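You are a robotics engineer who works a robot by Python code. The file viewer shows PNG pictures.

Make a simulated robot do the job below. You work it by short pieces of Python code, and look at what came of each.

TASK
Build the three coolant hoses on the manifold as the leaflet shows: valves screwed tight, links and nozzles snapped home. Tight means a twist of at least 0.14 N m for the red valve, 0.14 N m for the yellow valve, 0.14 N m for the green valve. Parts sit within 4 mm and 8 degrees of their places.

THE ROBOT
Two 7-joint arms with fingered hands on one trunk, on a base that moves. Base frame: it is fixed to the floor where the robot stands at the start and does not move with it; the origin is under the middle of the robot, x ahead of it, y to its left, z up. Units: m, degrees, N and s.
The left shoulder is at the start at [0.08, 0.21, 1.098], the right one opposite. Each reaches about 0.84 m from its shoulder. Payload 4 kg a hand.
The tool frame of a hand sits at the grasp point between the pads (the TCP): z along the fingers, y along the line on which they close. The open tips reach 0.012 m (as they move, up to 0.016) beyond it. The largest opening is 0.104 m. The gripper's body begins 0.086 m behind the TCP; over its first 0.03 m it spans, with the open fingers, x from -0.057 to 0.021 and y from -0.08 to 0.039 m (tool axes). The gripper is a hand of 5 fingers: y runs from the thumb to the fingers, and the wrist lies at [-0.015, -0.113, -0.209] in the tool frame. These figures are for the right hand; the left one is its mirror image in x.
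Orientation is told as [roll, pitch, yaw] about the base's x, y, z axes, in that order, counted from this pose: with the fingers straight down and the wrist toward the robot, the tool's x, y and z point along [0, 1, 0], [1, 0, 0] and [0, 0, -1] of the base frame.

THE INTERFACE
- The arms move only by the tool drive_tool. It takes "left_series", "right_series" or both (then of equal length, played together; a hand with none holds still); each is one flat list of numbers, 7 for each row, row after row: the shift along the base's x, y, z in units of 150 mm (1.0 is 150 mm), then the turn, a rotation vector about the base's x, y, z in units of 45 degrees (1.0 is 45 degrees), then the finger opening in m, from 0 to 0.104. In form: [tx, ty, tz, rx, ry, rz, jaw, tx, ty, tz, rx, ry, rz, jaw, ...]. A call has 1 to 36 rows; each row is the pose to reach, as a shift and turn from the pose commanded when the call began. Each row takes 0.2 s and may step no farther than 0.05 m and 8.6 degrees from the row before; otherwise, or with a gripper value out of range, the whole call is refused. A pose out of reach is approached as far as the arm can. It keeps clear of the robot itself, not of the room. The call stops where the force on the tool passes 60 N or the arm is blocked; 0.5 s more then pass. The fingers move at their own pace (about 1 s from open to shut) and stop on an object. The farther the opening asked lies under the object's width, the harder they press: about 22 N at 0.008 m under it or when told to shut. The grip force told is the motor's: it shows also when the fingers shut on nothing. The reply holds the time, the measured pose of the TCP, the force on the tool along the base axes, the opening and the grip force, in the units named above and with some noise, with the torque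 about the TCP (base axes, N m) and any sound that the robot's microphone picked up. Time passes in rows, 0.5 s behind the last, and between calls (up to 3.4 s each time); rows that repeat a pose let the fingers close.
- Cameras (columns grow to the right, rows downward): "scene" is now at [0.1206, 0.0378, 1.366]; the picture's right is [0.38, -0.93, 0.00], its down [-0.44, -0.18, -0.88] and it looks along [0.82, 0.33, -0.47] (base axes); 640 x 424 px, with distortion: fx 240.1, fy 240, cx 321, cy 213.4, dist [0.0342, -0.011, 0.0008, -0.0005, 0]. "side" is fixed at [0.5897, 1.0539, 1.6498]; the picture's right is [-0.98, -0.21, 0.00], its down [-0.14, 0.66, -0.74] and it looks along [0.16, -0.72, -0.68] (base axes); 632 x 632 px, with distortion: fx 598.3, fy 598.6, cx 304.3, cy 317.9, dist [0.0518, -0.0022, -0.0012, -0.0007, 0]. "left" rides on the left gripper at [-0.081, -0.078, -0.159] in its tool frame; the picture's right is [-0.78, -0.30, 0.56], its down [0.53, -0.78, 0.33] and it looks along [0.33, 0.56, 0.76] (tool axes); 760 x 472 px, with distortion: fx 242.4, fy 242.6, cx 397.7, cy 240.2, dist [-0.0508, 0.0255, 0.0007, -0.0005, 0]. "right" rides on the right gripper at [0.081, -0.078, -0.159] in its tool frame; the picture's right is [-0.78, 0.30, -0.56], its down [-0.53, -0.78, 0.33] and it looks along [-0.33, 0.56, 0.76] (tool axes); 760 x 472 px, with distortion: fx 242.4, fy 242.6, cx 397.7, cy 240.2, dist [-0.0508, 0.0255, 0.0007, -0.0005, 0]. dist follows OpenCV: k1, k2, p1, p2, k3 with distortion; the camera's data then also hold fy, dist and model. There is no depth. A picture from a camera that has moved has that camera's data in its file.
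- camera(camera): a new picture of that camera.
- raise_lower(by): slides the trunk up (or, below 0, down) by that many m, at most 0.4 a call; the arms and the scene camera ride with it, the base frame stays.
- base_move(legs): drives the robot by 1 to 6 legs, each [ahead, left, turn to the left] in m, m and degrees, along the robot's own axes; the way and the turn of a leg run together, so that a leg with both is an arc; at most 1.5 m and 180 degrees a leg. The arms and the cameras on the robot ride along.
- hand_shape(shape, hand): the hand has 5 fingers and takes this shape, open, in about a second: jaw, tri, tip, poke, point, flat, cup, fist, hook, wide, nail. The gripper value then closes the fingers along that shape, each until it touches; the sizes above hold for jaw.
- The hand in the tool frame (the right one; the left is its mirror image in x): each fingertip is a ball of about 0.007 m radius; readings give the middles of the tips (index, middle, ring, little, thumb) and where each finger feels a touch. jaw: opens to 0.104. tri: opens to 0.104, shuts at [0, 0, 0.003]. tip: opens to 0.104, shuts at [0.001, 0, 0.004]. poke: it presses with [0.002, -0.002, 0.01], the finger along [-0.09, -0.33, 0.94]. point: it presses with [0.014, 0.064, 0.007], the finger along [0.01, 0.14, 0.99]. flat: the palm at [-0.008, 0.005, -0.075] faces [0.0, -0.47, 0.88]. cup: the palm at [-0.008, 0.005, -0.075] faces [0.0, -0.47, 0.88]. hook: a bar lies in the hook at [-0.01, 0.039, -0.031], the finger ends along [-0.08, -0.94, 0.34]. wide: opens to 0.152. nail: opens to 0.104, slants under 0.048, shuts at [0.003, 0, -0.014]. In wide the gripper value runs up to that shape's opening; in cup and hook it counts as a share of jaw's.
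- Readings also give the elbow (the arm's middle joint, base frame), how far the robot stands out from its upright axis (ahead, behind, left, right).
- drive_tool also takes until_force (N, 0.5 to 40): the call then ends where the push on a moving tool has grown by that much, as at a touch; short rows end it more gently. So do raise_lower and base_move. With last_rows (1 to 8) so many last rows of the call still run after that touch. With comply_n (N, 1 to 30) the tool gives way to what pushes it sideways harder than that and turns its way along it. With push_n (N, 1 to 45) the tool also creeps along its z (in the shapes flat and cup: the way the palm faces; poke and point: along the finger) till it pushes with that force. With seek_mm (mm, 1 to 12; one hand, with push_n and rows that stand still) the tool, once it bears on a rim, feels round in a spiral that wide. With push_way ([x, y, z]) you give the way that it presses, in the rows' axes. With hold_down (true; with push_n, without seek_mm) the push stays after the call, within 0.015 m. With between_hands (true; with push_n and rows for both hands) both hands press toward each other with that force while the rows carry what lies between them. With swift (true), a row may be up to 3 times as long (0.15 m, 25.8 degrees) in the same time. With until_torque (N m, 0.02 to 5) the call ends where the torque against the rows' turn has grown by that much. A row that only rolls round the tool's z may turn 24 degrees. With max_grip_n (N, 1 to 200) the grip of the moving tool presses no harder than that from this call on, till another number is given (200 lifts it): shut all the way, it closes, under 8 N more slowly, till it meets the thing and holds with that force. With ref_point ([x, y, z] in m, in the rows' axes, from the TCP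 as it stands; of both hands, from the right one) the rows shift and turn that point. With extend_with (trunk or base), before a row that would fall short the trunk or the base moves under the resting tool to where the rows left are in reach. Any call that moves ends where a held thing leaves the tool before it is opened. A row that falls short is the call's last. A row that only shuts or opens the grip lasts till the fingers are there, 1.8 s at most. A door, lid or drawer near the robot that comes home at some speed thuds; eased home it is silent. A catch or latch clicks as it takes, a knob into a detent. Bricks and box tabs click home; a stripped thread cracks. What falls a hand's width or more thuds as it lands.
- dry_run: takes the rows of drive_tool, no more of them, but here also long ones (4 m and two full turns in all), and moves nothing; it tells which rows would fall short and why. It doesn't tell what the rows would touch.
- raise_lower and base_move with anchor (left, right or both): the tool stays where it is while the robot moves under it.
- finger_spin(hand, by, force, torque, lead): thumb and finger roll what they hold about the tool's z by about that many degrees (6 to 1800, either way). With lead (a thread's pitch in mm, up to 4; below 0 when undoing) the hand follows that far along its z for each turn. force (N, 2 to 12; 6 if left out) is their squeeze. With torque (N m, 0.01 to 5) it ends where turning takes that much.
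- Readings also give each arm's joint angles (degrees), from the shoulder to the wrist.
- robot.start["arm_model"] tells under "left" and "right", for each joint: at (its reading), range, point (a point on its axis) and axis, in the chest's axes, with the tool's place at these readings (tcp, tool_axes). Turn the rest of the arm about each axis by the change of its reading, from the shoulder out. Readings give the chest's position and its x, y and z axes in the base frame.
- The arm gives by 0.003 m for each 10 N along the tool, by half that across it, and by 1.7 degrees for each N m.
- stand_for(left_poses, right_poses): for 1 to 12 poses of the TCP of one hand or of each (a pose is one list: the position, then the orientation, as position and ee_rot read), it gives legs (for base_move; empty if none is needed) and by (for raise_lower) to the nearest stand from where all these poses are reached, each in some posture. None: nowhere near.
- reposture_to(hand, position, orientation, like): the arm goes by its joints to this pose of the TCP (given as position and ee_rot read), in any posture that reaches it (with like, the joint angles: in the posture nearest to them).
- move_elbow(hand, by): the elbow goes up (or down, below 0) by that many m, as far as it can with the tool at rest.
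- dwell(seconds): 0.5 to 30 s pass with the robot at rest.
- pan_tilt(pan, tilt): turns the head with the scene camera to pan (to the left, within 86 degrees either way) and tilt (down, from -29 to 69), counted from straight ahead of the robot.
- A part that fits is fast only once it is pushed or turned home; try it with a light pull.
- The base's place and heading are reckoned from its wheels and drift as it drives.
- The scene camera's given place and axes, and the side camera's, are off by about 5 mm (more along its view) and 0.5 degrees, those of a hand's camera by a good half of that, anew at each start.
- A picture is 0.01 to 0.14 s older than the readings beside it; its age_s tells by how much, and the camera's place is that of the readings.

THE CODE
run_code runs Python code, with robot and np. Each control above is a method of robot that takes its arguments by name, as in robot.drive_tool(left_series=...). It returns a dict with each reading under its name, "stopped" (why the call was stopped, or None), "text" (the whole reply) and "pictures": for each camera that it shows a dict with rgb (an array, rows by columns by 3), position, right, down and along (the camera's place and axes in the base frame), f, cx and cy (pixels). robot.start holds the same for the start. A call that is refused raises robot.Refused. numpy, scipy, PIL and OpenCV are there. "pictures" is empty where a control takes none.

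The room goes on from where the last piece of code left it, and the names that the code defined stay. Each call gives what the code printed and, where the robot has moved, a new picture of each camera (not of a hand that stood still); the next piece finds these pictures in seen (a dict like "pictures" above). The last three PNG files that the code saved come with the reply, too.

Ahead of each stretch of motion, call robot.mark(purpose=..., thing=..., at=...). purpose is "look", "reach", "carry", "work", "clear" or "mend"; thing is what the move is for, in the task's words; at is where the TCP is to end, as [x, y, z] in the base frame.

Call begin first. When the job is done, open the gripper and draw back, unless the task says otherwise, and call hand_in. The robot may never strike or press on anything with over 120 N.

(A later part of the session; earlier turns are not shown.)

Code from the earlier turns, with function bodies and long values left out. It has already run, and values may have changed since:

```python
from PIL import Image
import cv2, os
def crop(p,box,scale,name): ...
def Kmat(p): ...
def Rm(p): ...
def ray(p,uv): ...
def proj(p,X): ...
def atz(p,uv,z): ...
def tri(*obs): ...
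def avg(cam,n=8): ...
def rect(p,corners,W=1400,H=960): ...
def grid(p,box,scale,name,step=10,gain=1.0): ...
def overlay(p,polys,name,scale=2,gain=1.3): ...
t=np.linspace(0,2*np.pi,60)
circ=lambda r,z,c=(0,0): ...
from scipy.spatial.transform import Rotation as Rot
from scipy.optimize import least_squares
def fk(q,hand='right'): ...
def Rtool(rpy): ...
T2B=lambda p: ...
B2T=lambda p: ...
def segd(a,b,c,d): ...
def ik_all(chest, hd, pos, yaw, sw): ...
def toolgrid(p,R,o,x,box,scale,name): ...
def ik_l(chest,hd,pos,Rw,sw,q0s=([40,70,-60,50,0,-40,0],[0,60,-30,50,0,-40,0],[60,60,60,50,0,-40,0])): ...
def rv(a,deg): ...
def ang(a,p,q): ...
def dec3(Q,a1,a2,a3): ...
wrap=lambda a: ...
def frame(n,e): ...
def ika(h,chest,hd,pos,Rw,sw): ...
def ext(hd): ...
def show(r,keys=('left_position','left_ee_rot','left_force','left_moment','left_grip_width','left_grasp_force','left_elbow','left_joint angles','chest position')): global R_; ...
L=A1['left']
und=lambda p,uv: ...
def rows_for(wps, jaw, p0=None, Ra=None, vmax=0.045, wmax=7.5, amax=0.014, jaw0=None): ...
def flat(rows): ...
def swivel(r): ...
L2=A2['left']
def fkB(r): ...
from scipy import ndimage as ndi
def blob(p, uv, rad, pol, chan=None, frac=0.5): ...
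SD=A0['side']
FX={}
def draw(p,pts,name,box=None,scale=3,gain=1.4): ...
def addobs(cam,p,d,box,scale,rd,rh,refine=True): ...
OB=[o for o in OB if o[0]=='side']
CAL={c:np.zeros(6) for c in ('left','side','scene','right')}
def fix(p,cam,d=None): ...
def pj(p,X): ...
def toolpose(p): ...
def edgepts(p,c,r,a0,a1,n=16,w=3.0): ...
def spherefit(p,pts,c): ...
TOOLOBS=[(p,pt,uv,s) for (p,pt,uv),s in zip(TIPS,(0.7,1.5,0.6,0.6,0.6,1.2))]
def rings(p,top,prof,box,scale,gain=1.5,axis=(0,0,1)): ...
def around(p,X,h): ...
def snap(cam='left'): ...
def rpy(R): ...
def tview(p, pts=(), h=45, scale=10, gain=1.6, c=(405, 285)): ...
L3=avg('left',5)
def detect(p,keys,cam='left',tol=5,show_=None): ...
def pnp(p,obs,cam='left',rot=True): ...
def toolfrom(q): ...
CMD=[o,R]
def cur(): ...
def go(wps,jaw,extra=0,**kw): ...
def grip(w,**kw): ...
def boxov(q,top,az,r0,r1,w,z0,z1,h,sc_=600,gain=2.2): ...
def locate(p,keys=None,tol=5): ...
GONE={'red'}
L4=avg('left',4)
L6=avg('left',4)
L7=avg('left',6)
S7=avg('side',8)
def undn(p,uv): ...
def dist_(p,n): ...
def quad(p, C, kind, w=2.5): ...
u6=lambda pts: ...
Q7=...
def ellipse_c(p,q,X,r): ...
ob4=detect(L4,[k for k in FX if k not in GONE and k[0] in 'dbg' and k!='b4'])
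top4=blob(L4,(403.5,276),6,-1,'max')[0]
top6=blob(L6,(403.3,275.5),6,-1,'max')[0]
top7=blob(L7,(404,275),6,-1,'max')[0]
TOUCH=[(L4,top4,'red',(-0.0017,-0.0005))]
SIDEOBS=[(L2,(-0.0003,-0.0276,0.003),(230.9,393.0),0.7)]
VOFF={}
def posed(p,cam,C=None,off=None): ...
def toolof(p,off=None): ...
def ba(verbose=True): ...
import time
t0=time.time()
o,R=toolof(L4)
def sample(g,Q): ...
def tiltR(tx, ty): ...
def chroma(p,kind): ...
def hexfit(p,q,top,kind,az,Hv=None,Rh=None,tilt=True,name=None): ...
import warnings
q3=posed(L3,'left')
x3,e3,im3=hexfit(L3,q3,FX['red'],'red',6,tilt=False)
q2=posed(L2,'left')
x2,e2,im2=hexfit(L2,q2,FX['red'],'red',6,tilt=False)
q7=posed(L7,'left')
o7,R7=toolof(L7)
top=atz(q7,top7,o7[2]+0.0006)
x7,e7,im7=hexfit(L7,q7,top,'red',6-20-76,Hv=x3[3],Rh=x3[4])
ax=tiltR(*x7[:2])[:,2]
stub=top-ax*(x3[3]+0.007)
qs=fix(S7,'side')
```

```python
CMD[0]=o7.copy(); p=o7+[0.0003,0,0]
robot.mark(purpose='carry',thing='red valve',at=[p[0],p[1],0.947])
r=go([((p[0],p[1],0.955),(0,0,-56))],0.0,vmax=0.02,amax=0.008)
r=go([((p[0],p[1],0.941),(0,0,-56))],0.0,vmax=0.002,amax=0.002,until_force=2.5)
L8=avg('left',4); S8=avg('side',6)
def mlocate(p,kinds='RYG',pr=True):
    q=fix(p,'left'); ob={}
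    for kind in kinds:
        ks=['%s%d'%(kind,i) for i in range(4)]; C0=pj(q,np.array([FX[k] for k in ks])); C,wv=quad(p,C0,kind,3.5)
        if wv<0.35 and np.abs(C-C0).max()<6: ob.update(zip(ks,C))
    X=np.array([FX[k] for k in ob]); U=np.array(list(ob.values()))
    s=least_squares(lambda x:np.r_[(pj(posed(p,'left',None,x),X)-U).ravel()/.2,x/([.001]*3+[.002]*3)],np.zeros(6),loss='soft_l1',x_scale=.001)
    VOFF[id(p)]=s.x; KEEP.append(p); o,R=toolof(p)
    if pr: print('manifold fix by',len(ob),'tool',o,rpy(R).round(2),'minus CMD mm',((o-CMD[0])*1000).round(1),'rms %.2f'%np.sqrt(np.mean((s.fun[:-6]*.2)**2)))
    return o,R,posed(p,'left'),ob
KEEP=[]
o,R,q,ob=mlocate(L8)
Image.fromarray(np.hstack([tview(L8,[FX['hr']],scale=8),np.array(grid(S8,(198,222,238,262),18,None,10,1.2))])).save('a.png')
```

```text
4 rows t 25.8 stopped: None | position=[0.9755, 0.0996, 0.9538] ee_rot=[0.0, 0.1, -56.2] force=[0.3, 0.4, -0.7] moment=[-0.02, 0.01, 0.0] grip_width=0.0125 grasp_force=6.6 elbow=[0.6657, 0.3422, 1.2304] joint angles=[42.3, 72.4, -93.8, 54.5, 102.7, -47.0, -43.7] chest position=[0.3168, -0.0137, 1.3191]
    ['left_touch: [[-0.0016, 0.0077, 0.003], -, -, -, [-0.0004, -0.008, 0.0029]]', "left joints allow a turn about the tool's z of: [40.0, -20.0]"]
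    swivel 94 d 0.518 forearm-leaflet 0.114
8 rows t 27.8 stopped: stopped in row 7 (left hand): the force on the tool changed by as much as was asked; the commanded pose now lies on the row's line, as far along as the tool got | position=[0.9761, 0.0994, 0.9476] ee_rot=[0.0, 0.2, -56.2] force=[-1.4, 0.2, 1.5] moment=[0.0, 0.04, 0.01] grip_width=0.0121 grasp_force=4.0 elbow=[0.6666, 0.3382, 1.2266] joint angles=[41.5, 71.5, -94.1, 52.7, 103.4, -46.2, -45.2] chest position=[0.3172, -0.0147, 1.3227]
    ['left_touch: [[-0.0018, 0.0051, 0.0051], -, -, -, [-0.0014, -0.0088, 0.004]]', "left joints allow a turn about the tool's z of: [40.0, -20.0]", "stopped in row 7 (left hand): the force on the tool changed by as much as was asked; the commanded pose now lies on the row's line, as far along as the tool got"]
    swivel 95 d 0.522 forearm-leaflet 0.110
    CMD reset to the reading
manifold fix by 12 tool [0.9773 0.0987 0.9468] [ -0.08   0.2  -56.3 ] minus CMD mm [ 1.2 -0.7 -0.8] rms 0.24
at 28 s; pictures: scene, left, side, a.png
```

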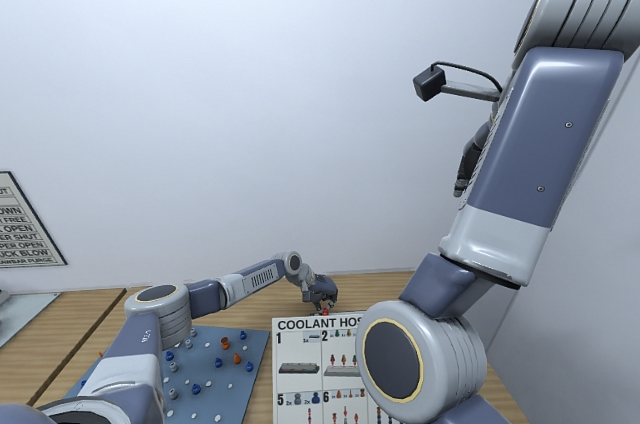

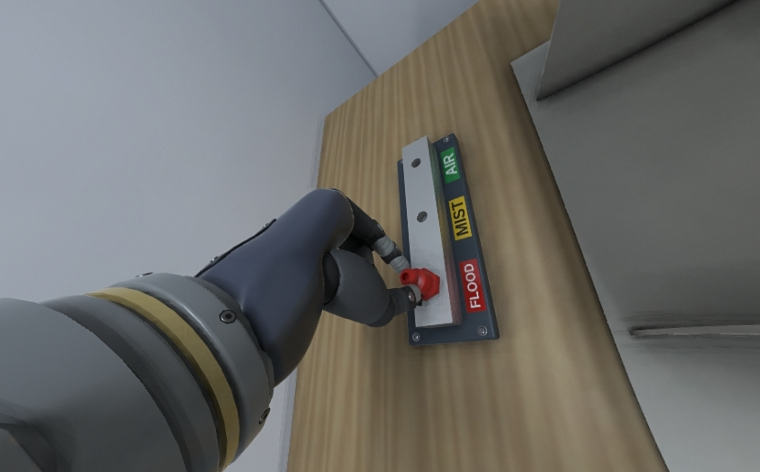

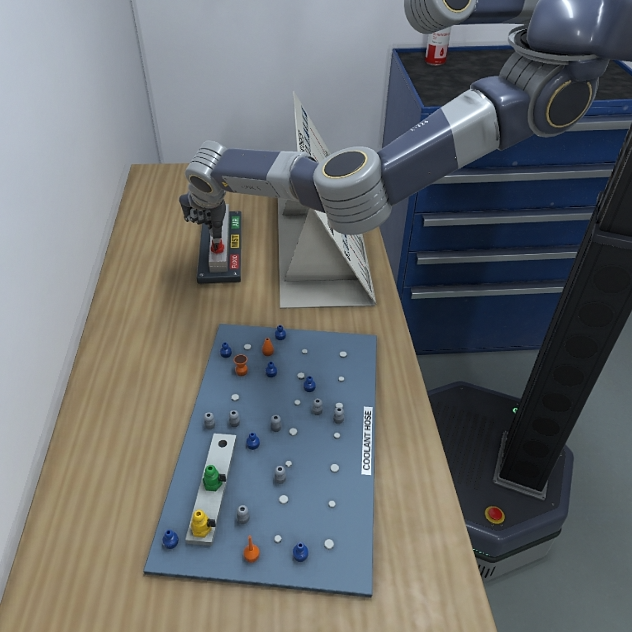

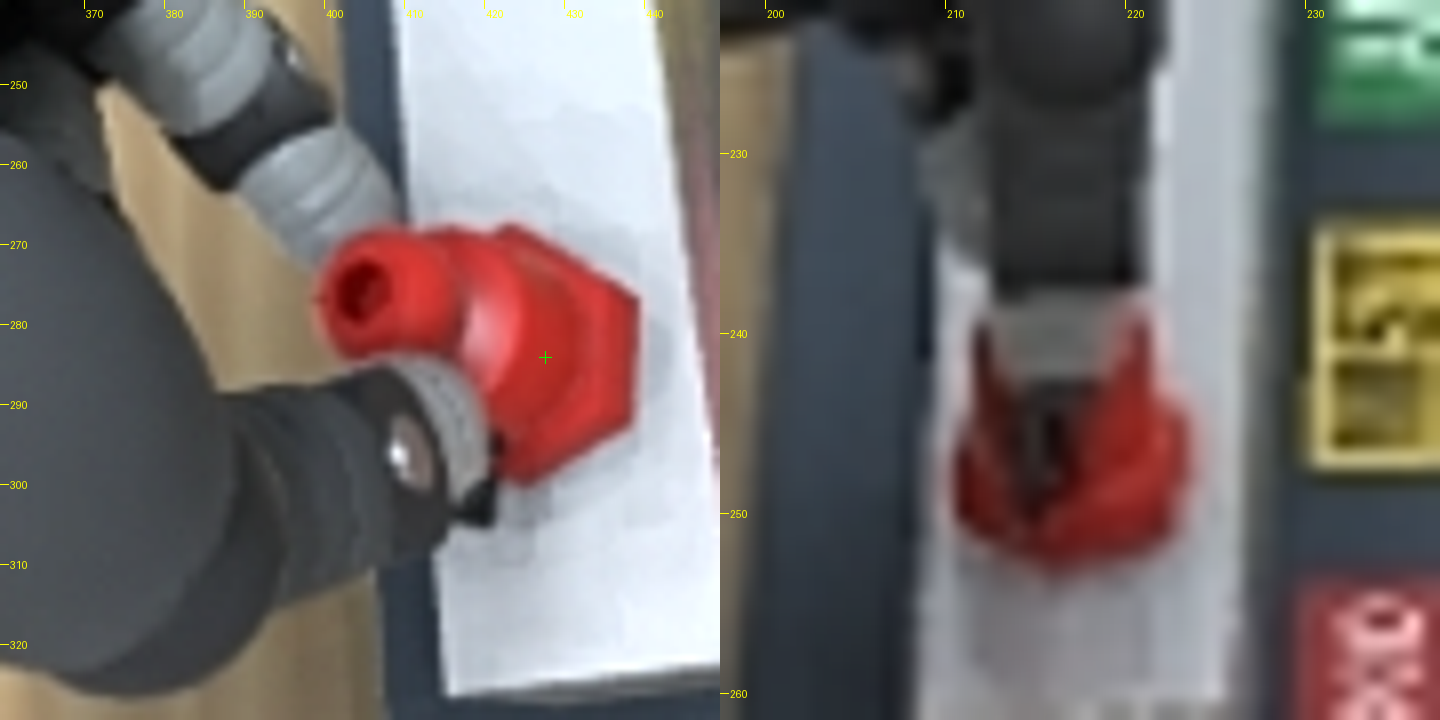

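```python
def valve_state(p,q,kind,port,az,guess=(404.5,275.5)):
    tp=blob(p,guess,6,-1,'max')[0]; o_,d=ray(q,tp)
    s=((port-o_)[:2]@d[:2])/(d[:2]@d[:2]); top=o_+d*s
    print('top ray meets the axis at height %.4f over the manifold, off by mm'%(top[2]-port[2]),((top-port)[:2]*1000).round(1))
    x,e,im=hexfit(p,q,top,kind,az,Hv=0.0384,Rh=0.0143); print('  tilt',np.degrees(x[:2]).round(1),'az %.1f fit %.2f'%(x[2],e),'hex centre off mm',((top-tiltR(*x[:2])[:,2]*0.0384-port)*1000).round(1))
    return top,x,im
top,x,im=valve_state(L8,q,'red',FX['hr'],-82); print('top in tool',R.T@(top-o))
qs=fix(S8,'side'); Image.fromarray(np.hstack([im,rings(qs,FX['hr'],[(0.004,0.0143),(0.025,0.011)],around(qs,FX['hr']+[0,0,.01],15),20,1.2)])).save('a.png')
```

```text
top ray meets the axis at height 0.0443 over the manifold, off by mm [0.1 0.3]
  tilt [1.  0.4] az -84.9 fit 0.08 hex centre off mm [-0.6  0.1  5.9]
top in tool [-0.003  -0.0012 -0.0024]
at 28 s; pictures: a.png
```

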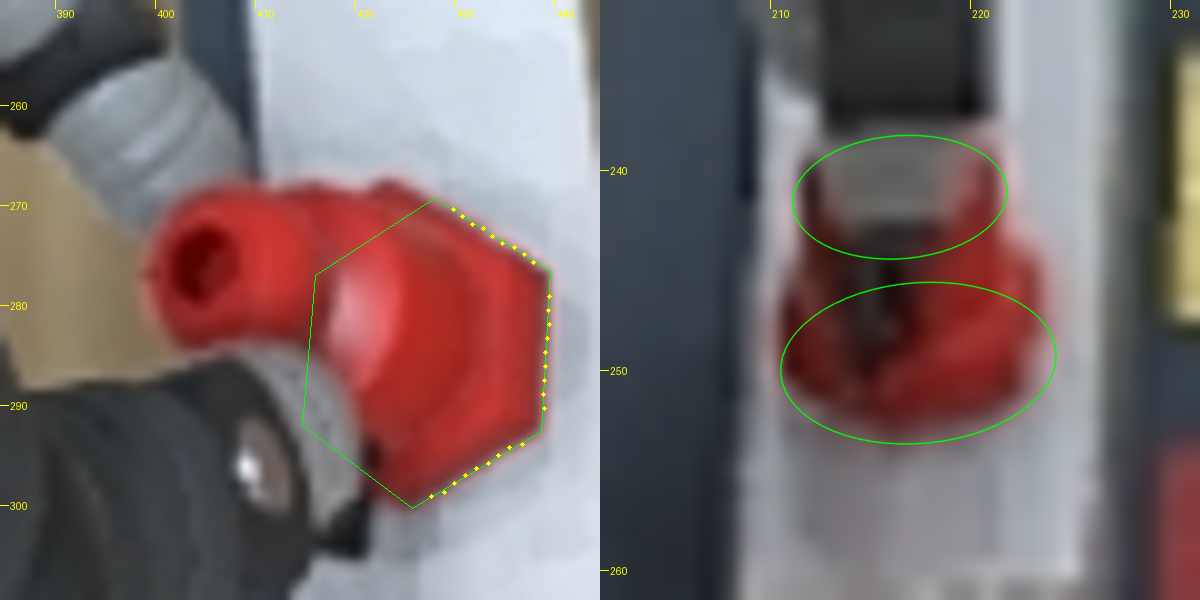

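```python
CMD[0]=o.copy(); CMD[1]=Rtool([0,0,-56])
robot.mark(purpose='work',thing='red valve',at=[0.975,0.098,0.943])
r=robot.finger_spin(hand='left',by=120,force=6,torque=0.1,lead=1.5); show(r); print(r['left_fingertips'])
L9=avg('left',4); o,R,q,ob=mlocate(L9); 
Image.fromarray(tview(L9,[FX['hr']])).save('a.png')
top,x,im=valve_state(L9,q,'red',FX['hr'],-85); print('top in tool',R.T@(top-o))
```

```text
t 38.6 stopped: None | position=[0.9755, 0.099, 0.9453] ee_rot=[0.0, 0.1, -56.2] force=[-0.7, 0.2, 0.1] moment=[0.02, 0.01, 0.0] grip_width=0.0205 grasp_force=0.1 elbow=[0.6628, 0.3383, 1.2258] joint angles=[41.6, 71.4, -94.2, 52.8, 103.4, -46.1, -45.2] chest position=[0.3164, -0.015, 1.3216]
    ['fingers rolled: 118.0', 'strokes: 5']
[[-0.0003, 0.016, 0.0043], [0.0078, -0.0025, -0.0486], [0.0254, -0.006, -0.056], [0.0369, -0.008, -0.0629], [-0.0007, -0.0188, 0.0029]]
manifold fix by 12 tool [0.9769 0.0988 0.9464] [ -0.09   0.24 -56.13] minus CMD mm [-0.4  0.1 -0.4] rms 0.61
top ray meets the axis at height 0.0437 over the manifold, off by mm [0.1 0.3]
  tilt [1.3 0.1] az -87.2 fit 0.08 hex centre off mm [-0.8  0.3  5.4]
top in tool [-0.0027 -0.0008 -0.0023]
at 39 s; pictures: scene, left, side, a.png
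```

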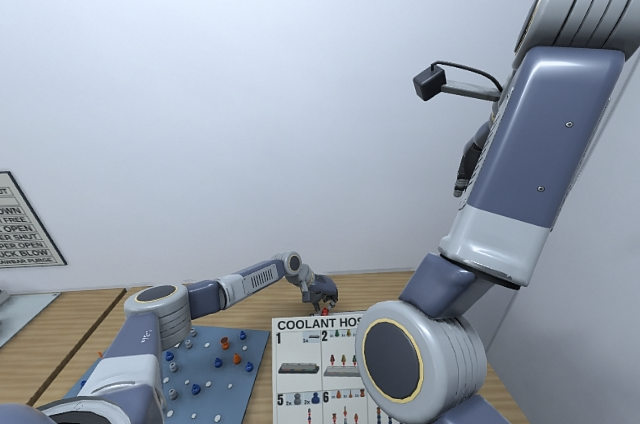

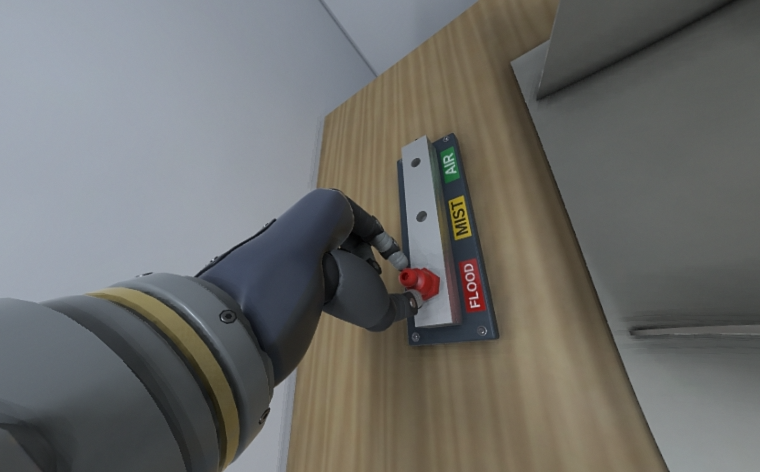

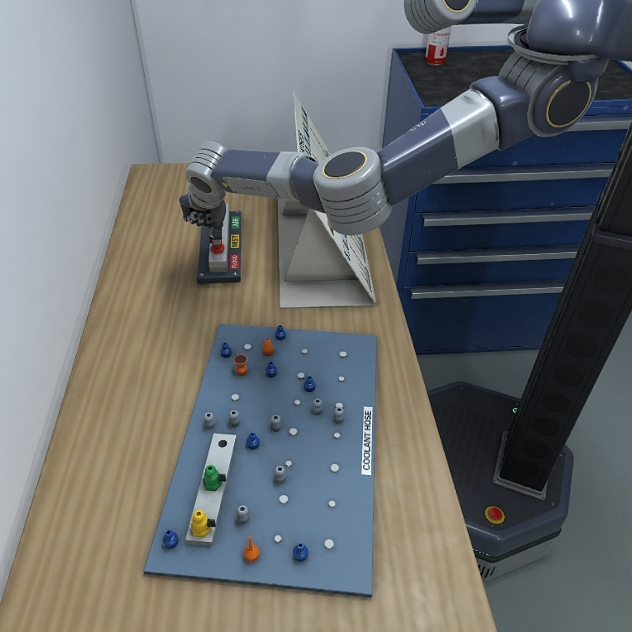

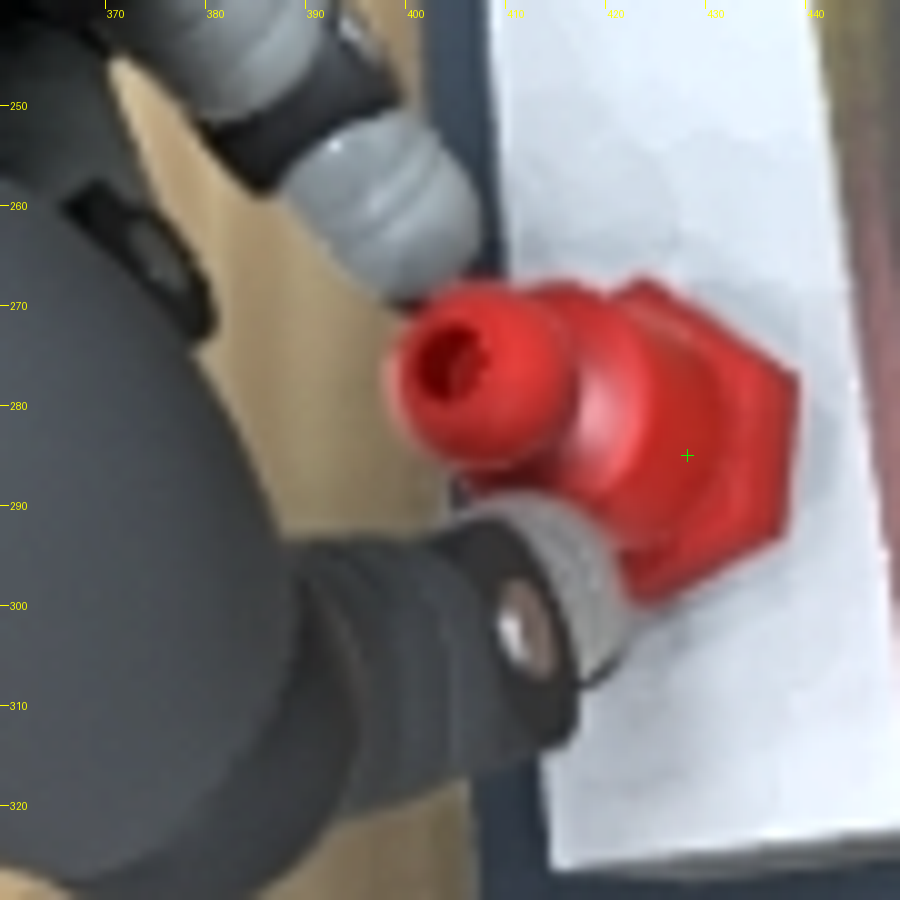

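```python
import datetime; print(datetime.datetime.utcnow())
def nudge(d,jaw,n=1,**kw):
    d=np.array(d,float); rows=[list(d*(i+1)/n/0.15)+[0,0,0,jaw] for i in range(n)]
    r=robot.drive_tool(left_series=flat(rows),**kw); show(r); CMD[0]=CMD[0]+d; return r
CMD[0]=o.copy()
r=nudge(R@np.array([-0.0018,-0.0003,-0.0012]),0.0205)
r=robot.finger_spin(hand='left',by=700,force=6,torque=0.08,lead=1.5); show(r); print(r['left_fingertips'])
L9=avg('left',4); o,R,q,ob=mlocate(L9); 
Image.fromarray(tview(L9,[FX['hr']])).save('a.png')
top,x,im=valve_state(L9,q,'red',FX['hr'],-87-40); print('top in tool',R.T@(top-o)); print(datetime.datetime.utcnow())
```

```text
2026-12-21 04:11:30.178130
t 39.3 stopped: None | position=[0.9756, 0.0991, 0.9476] ee_rot=[0.0, 0.1, -56.2] force=[-0.9, 0.2, 0.7] moment=[0.0, -0.01, -0.02] grip_width=0.017 grasp_force=0.0 elbow=[0.6647, 0.3418, 1.2301] joint angles=[41.8, 71.5, -94.4, 53.5, 103.1, -46.0, -44.7] chest position=[0.3164, -0.015, 1.3216]
    ["left joints allow a turn about the tool's z of: [40.0, -20.0]"]
t 127.3 stopped: it turns too hard, or the strokes slip, at about 0.06 N m | position=[0.9767, 0.0996, 0.9442] ee_rot=[-0.1, 0.1, -36.4] force=[0.6, -0.6, -1.3] moment=[0.01, 0.07, 0.02] grip_width=0.033 grasp_force=0.1 elbow=[0.6562, 0.3508, 1.2333] joint angles=[44.3, 72.5, -99.4, 63.2, 81.9, -37.2, -6.0] chest position=[0.3161, -0.0153, 1.3196]
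    ['fingers rolled: 693.0', 'strokes: 21', 'stopped: it turns too hard, or the strokes slip, at about 0.06 N m']
[[-0.0002, 0.0247, 0.0051], [0.0091, -0.0046, -0.0478], [0.0247, -0.007, -0.0551], [0.0363, -0.0078, -0.0616], [0.0001, -0.024, 0.0023]]
manifold fix by 12 tool [0.9777 0.0978 0.9441] [ -0.06   0.15 -36.5 ] minus CMD mm [ 2.5 -0.2 -3.5] rms 0.24
top ray meets the axis at height 0.0395 over the manifold, off by mm [ 0. -0.]
  tilt [0.4 0.4] az -141.9 fit 0.06 hex centre off mm [-0.2 -0.2  1.1]
top in tool [-0.0023 -0.0028 -0.0003]
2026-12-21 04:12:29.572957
at 127 s; pictures: scene, left, side, a.png
```

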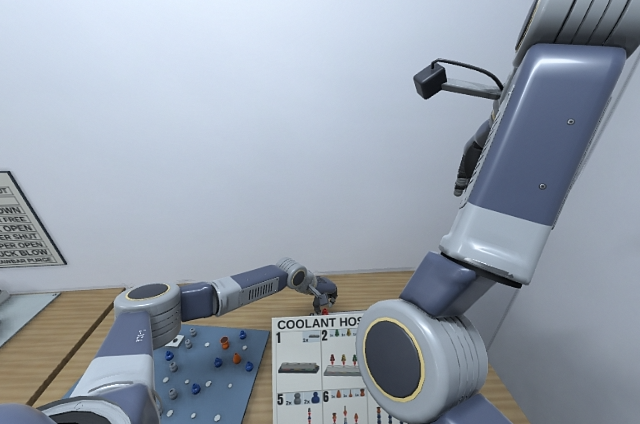

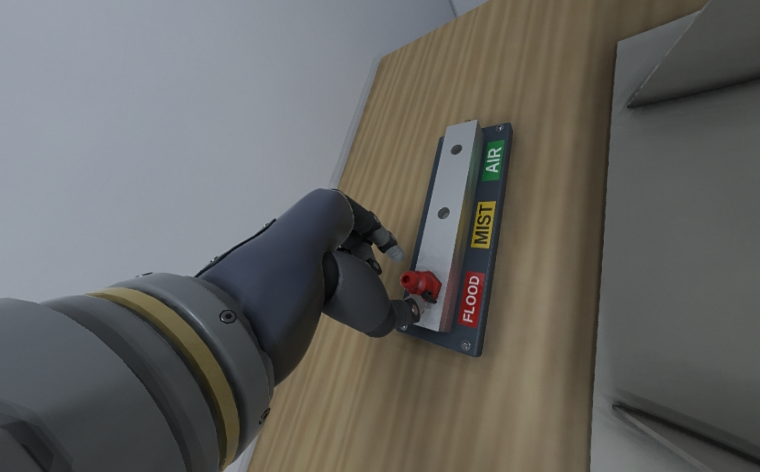

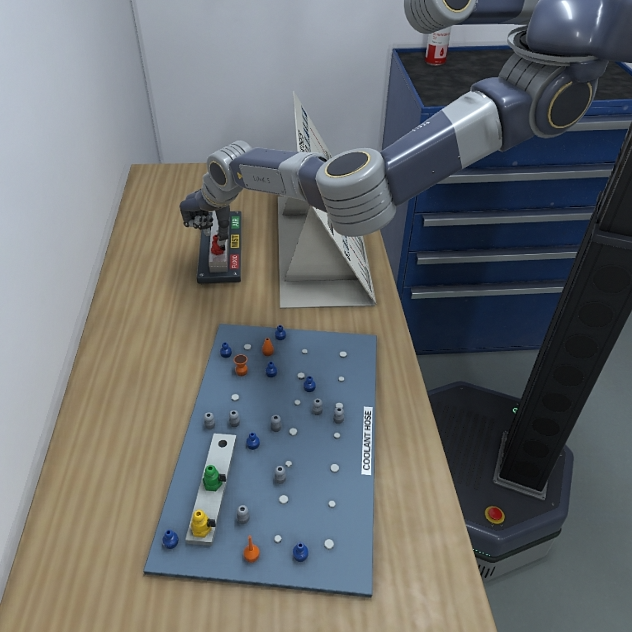

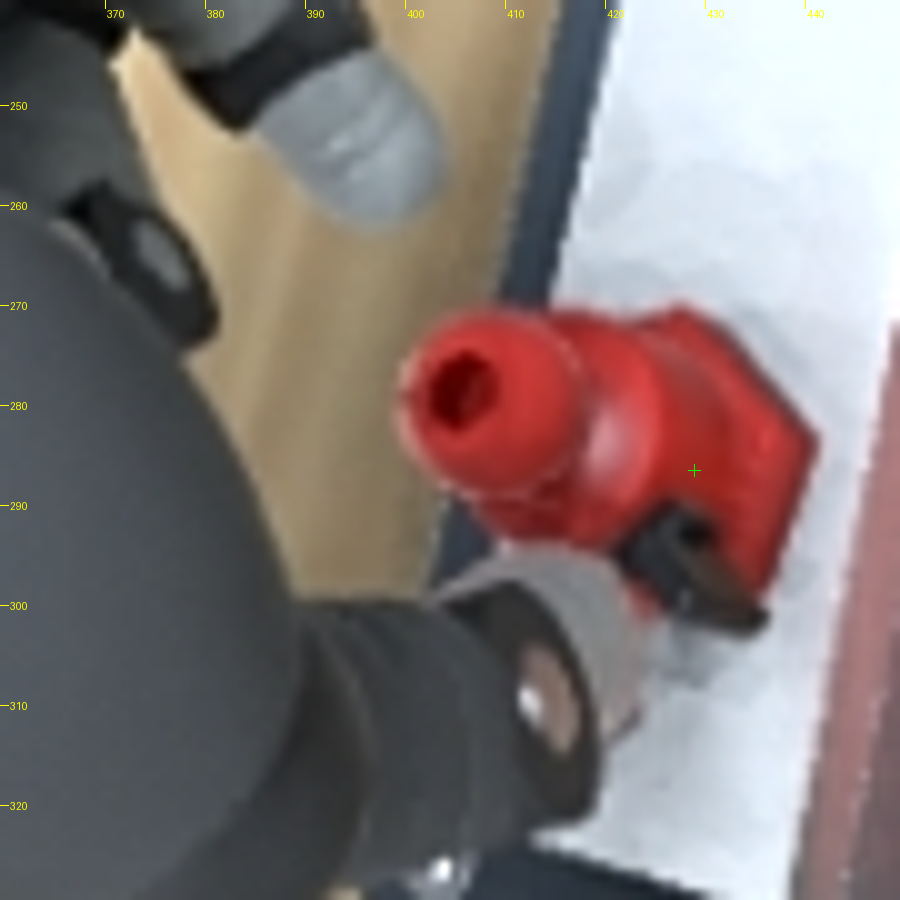

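```python
az0=x[2]; CMD[0]=o.copy(); CMD[1]=R.copy()
Image.fromarray(np.hstack([boxov(q,top,a,0.011,0.020,0.002,-0.015,-0.0275,20,500) for a in (158.1,218.1)])).save('b.png')
robot.mark(purpose='work',thing='red valve',at=list(FX['hr']+[0,0,0.039]))
d=R@np.array([-0.0016,-0.0023,0]); 
r=robot.drive_tool(left_series=flat([list(d/0.15)+[0,0,0,0.022],list(d/0.15)+[0,0,0,0.0]]+[list(d/0.15)+[0,0,0,0.0]]*4),max_grip_n=200); show(r); CMD[0]=CMD[0]+d
print(r['left_fingertips'][0],r['left_fingertips'][4])
La=avg('left',3); Image.fromarray(tview(La)).save('a.png')
```

```text
t 129.5 stopped: None | position=[0.9729, 0.0987, 0.9445] ee_rot=[-0.3, 0.1, -36.6] force=[2.2, -1.5, 0.1] moment=[-0.03, -0.03, -0.01] grip_width=0.0081 grasp_force=21.6 elbow=[0.6584, 0.3555, 1.2346] joint angles=[44.8, 72.5, -99.6, 64.1, 81.4, -37.2, -5.3] chest position=[0.3165, -0.0154, 1.3196]
    ['left_touch: [[-0.001, 0.0065, 0.0041], -, -, -, [0.0013, -0.0085, 0.0019]]', "left joints allow a turn about the tool's z of: [60.0, 0.0]"]
[-0.0017, 0.0099, 0.0046] [0.0012, -0.0145, 0.002]
at 130 s; pictures: scene, left, side, b.png, a.png
```

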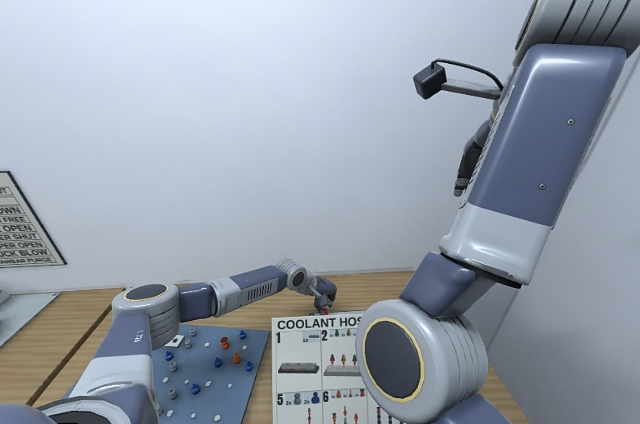

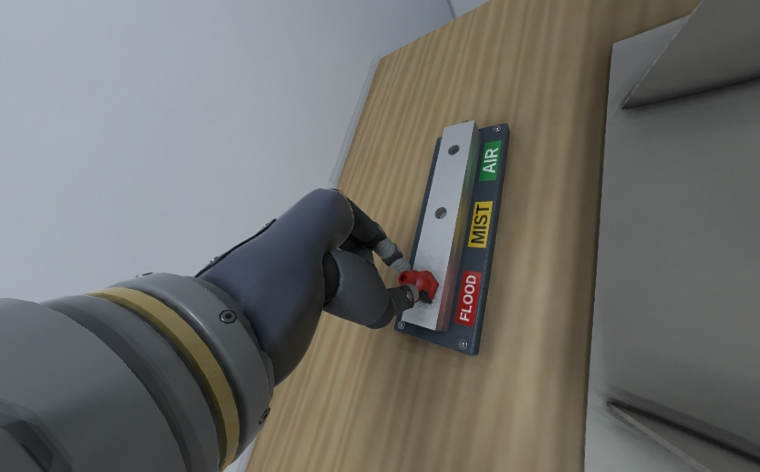

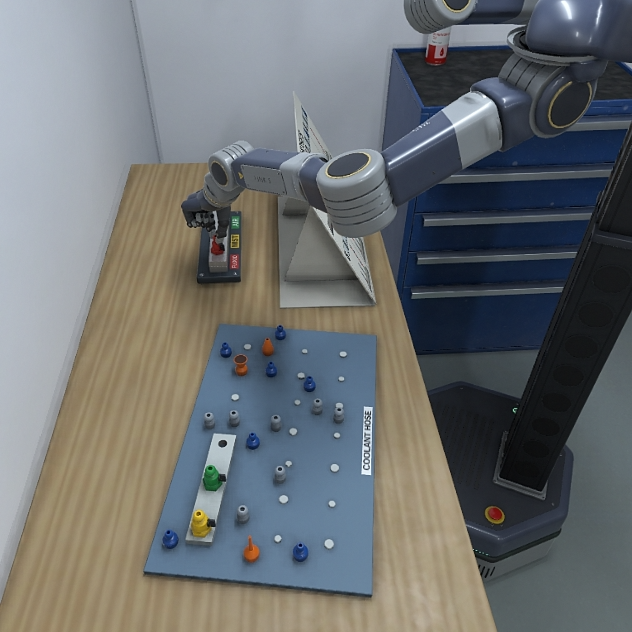

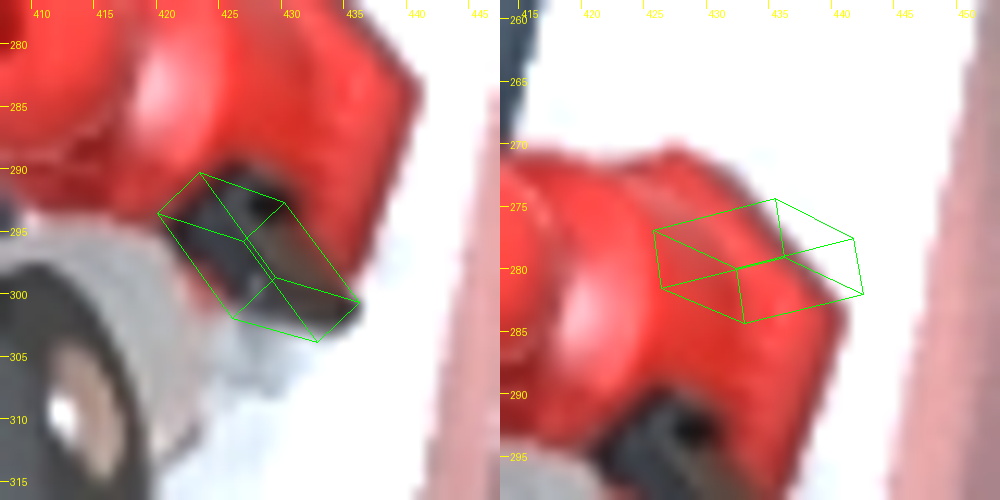

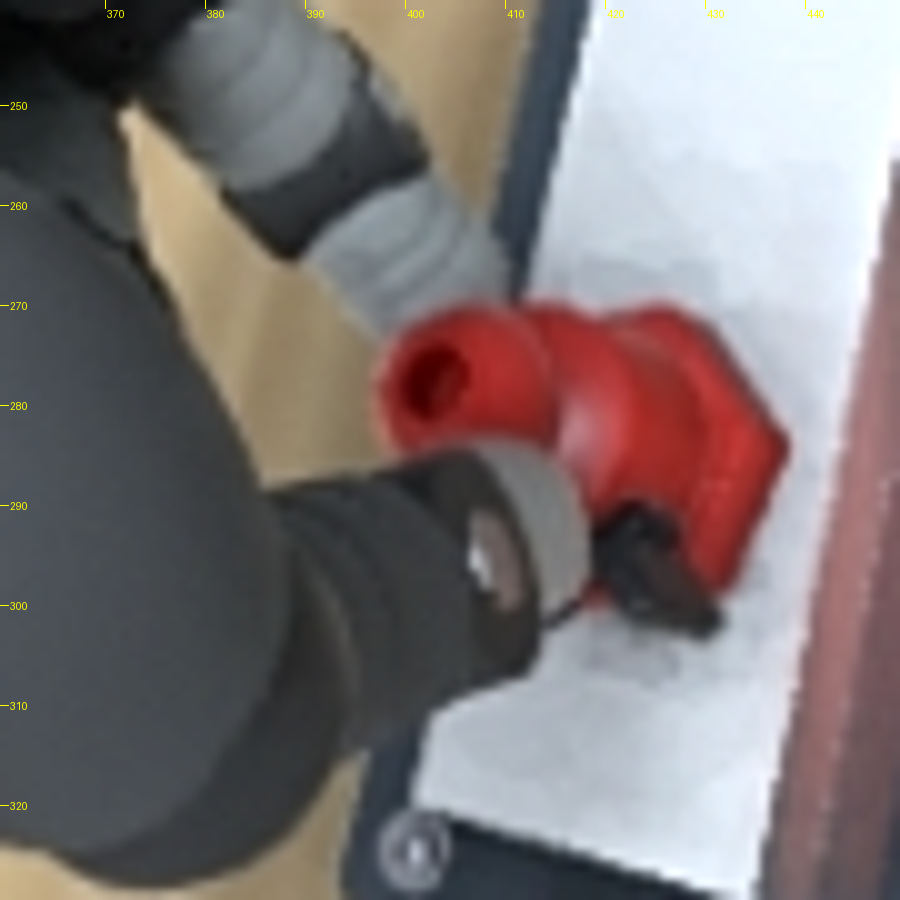

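```python
def turn(deg,step,jaw,**kw):
    n=int(np.ceil(abs(deg)/step)); rows=[[0,0,0,0,0,deg*(i+1)/n/45,jaw] for i in range(n)]
    r=robot.drive_tool(left_series=flat(rows),**kw); show(r); print('   ',r['left_fingertips'][0],r['left_fingertips'][4],swivel(r)); CMD[1]=Rtool([0,0,r['left_ee_rot'][2]]); return r
r=turn(-45,3,0.0,until_torque=0.18)
La=avg('left',4); o,R,q,ob=mlocate(La); Image.fromarray(tview(La)).save('a.png')
top,x,im=valve_state(La,q,'red',FX['hr'],158-10,(403,277)); Image.fromarray(im).save('b.png')
```

```text
t 132.9 stopped: None | position=[0.9733, 0.0986, 0.9444] ee_rot=[-0.1, -0.6, -81.3] force=[0.8, -1.3, 0.3] moment=[-0.04, 0.0, 0.07] grip_width=0.008 grasp_force=21.9 elbow=[0.6863, 0.2932, 1.2121] joint angles=[31.7, 69.1, -80.1, 32.6, 108.4, -67.5, -81.1] chest position=[0.3164, -0.0158, 1.3227]
    ['left_touch: [[-0.0013, 0.0066, 0.003], -, -, -, [-0.0002, -0.0079, 0.0021]]', "left joints allow a turn about the tool's z of: [10.0, -40.0]"]
    [-0.0017, 0.0099, 0.0046] [-0.0022, -0.013, 0.0019] swivel 105 d 0.567 forearm-leaflet 0.109
manifold fix by 12 tool [0.9759 0.0977 0.9435] [ -0.08  -0.41 -81.42] minus CMD mm [ 1.  -0.3 -0.7] rms 0.17
top ray meets the axis at height 0.0399 over the manifold, off by mm [0.1 0.1]
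  tilt [ 0.6 -0.7] az 179.6 fit 0.10 hex centre off mm [-0.3  0.6  1.5]
at 133 s; pictures: scene, left, side, a.png, b.png
```

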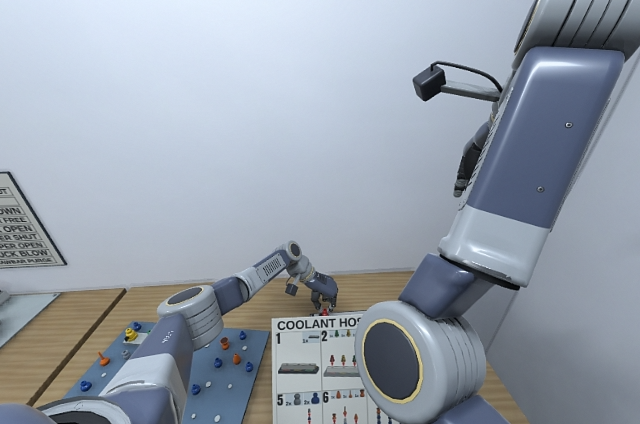

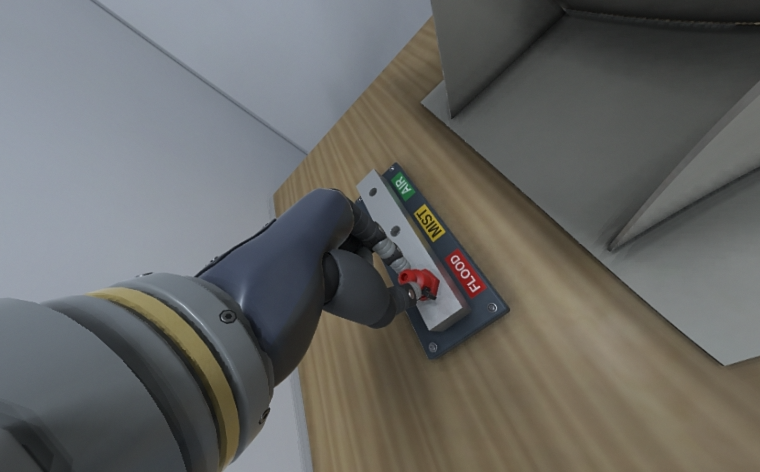

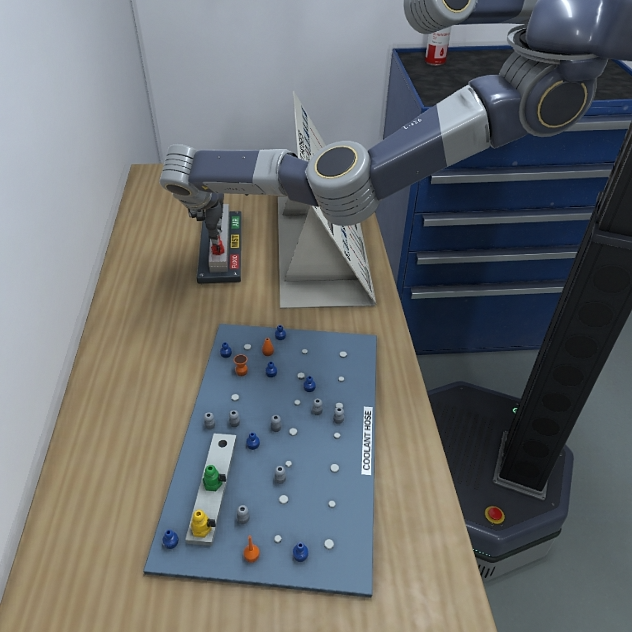

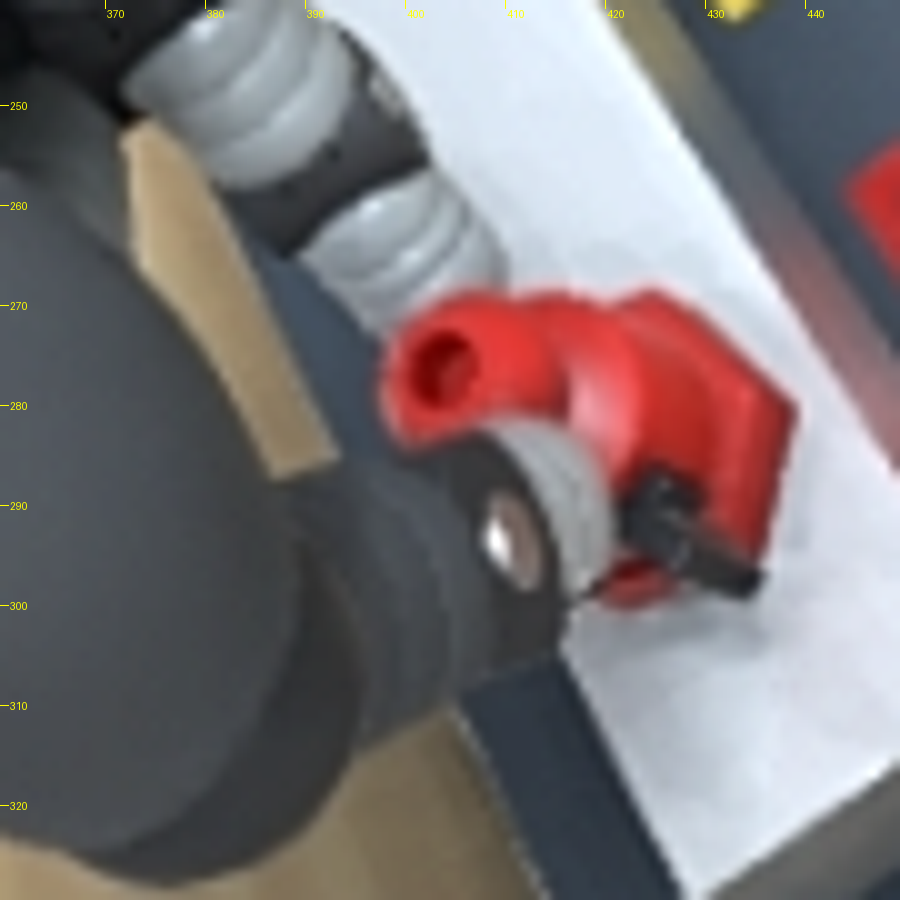

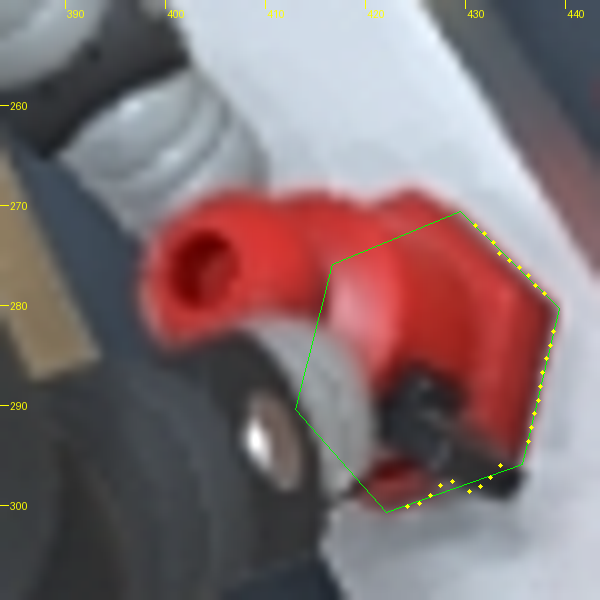

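```python
def stroke(port,kind,az,y0=-40,y1=-88,tq=0.18,dz=0,step=4):
    # let go, swing back, pinch again, then turn clockwise till the torque stop
    back=y0-R_['left_ee_rot'][2]; n=max(1,int(np.ceil(abs(back)/14)))
    rows=[[0,0,0,0,0,0,0.022]]+[[0,0,dz*(i+1)/n/0.15,0,0,back*(i+1)/n/45,0.022] for i in range(n)]+[[0,0,dz/0.15,0,0,back/45,0.0]]
    r=robot.drive_tool(left_series=flat(rows),max_grip_n=200); show(r,('left_position','left_ee_rot','left_force','left_moment','left_grip_width','left_grasp_force')); CMD[0]=CMD[0]+[0,0,dz]
    r=turn(y1-y0,step,0.0,until_torque=tq)
    p=avg('left',3); o,R,q,ob=mlocate(p); top,x,im=valve_state(p,q,kind,port,az-(y0-r['left_ee_rot'][2])*0.8,(403.5,277)); print('top in tool',R.T@(top-o))
    Image.fromarray(im).save('a.png'); return r,x[2]
r,az=stroke(FX['hr'],'red',119.6,dz=0.0005)
```

```text
t 137.0 stopped: None | position=[0.9738, 0.0988, 0.9445] ee_rot=[-0.1, -0.2, -40.1] force=[1.6, -0.3, 1.2] moment=[0.02, -0.02, 0.01] grip_width=0.0104 grasp_force=22.0
    ['left_touch: [[-0.0011, 0.007, 0.0037], -, -, -, [0.0001, -0.0081, 0.0026]]', "left joints allow a turn about the tool's z of: [60.0, 0.0]"]
t 140.8 stopped: stopped in row 12 (left hand): the held thing left the tool; the commanded pose is now the measured one | position=[0.9765, 0.0925, 0.9499] ee_rot=[0.2, -1.1, -86.4] force=[3.6, -4.0, 3.4] moment=[-0.03, -0.02, 0.0] grip_width=0.0061 grasp_force=5.0 elbow=[0.6914, 0.2783, 1.2139] joint angles=[27.9, 70.0, -77.5, 26.7, 108.9, -72.0, -87.6] chest position=[0.3156, -0.0154, 1.3216]
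    ['left_touch: [-, -, -, -, [0.002, -0.0001, 0.0031]]', "left joints allow a turn about the tool's z of: [10.0, -50.0]", 'stopped in row 12 (left hand): the held thing left the tool; the commanded pose is now the measured one']
    [-0.0021, 0.0053, 0.0026] [0.0051, -0.0008, -0.0018] swivel 107 d 0.578 forearm-leaflet 0.105
manifold fix by 8 tool [0.9777 0.092  0.9485] [  0.22  -0.98 -86.46] minus CMD mm [ 2.8 -6.   3.8] rms 0.22
Traceback (most recent call last):
  File "code39", line 10, in <module>
    r,az=stroke(FX['hr'],'red',119.6,dz=0.0005)
         ~~~~~~^^^^^^^^^^^^^^^^^^^^^^^^^^^^^^^^
  File "code39", line 8, in stroke
    p=avg('left',3); o,R,q,ob=mlocate(p); top,x,im=valve_state(p,q,kind,port,az-(y0-r['left_ee_rot'][2])*0.8,(403.5,277)); print('top in tool',R.T@(top-o))
                                                   ~~~~~~~~~~~^^^^^^^^^^^^^^^^^^^^^^^^^^^^^^^^^^^^^^^^^^^^^^^^^^^^^^^^^^^
  File "code34", line 3, in valve_state
    tp=blob(p,guess,6,-1,'max')[0]; o_,d=ray(q,tp)
       ~~~~~~~~~~~~~~~~~~~~~~~~^^^
TypeError: 'NoneType' object is not subscriptable
at 141 s; pictures: scene, left, side
```

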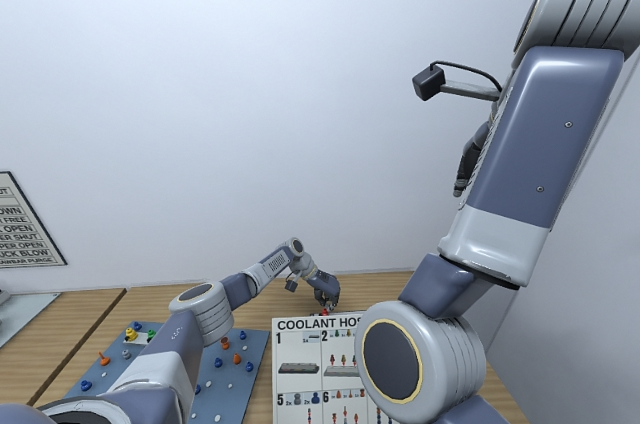

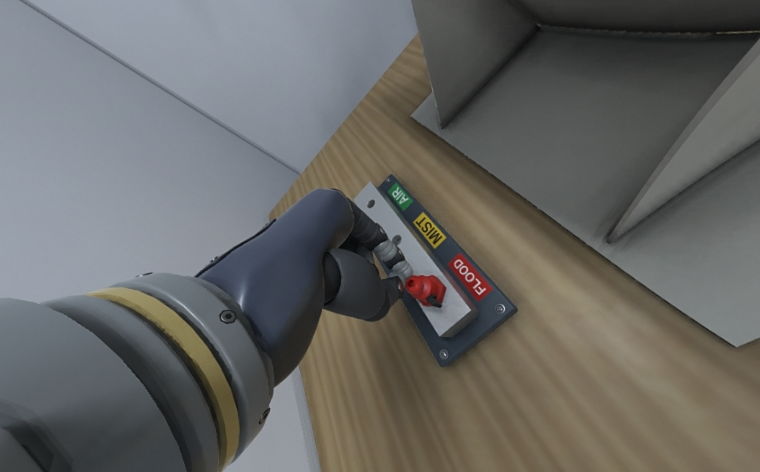

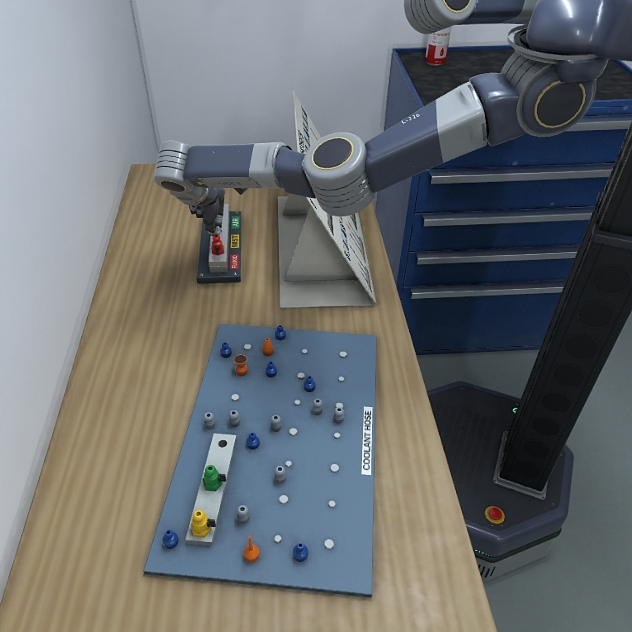

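```python
Lb=avg('left',5); o,R,q,ob=mlocate(Lb); CMD[0]=o.copy(); CMD[1]=R.copy()
g=pj(q,FX['hr']+[0,0,.039])[0]; print(g)
top,x,im=valve_state(Lb,q,'red',FX['hr'],110,g)
Image.fromarray(np.hstack([im,tview(Lb,[],30,10,c=(418,285))])).save('a.png')
```

```text
manifold fix by 8 tool [0.9777 0.0919 0.9484] [  0.23  -0.97 -86.49] minus CMD mm [ 2.8 -6.1  3.8] rms 0.20
[410.6504 282.7398]
top ray meets the axis at height 0.0402 over the manifold, off by mm [0.2 0.2]
  tilt [ 1.  -0.7] az 110.2 fit 0.15 hex centre off mm [-0.5  0.7  1.8]
at 141 s; pictures: a.png
```

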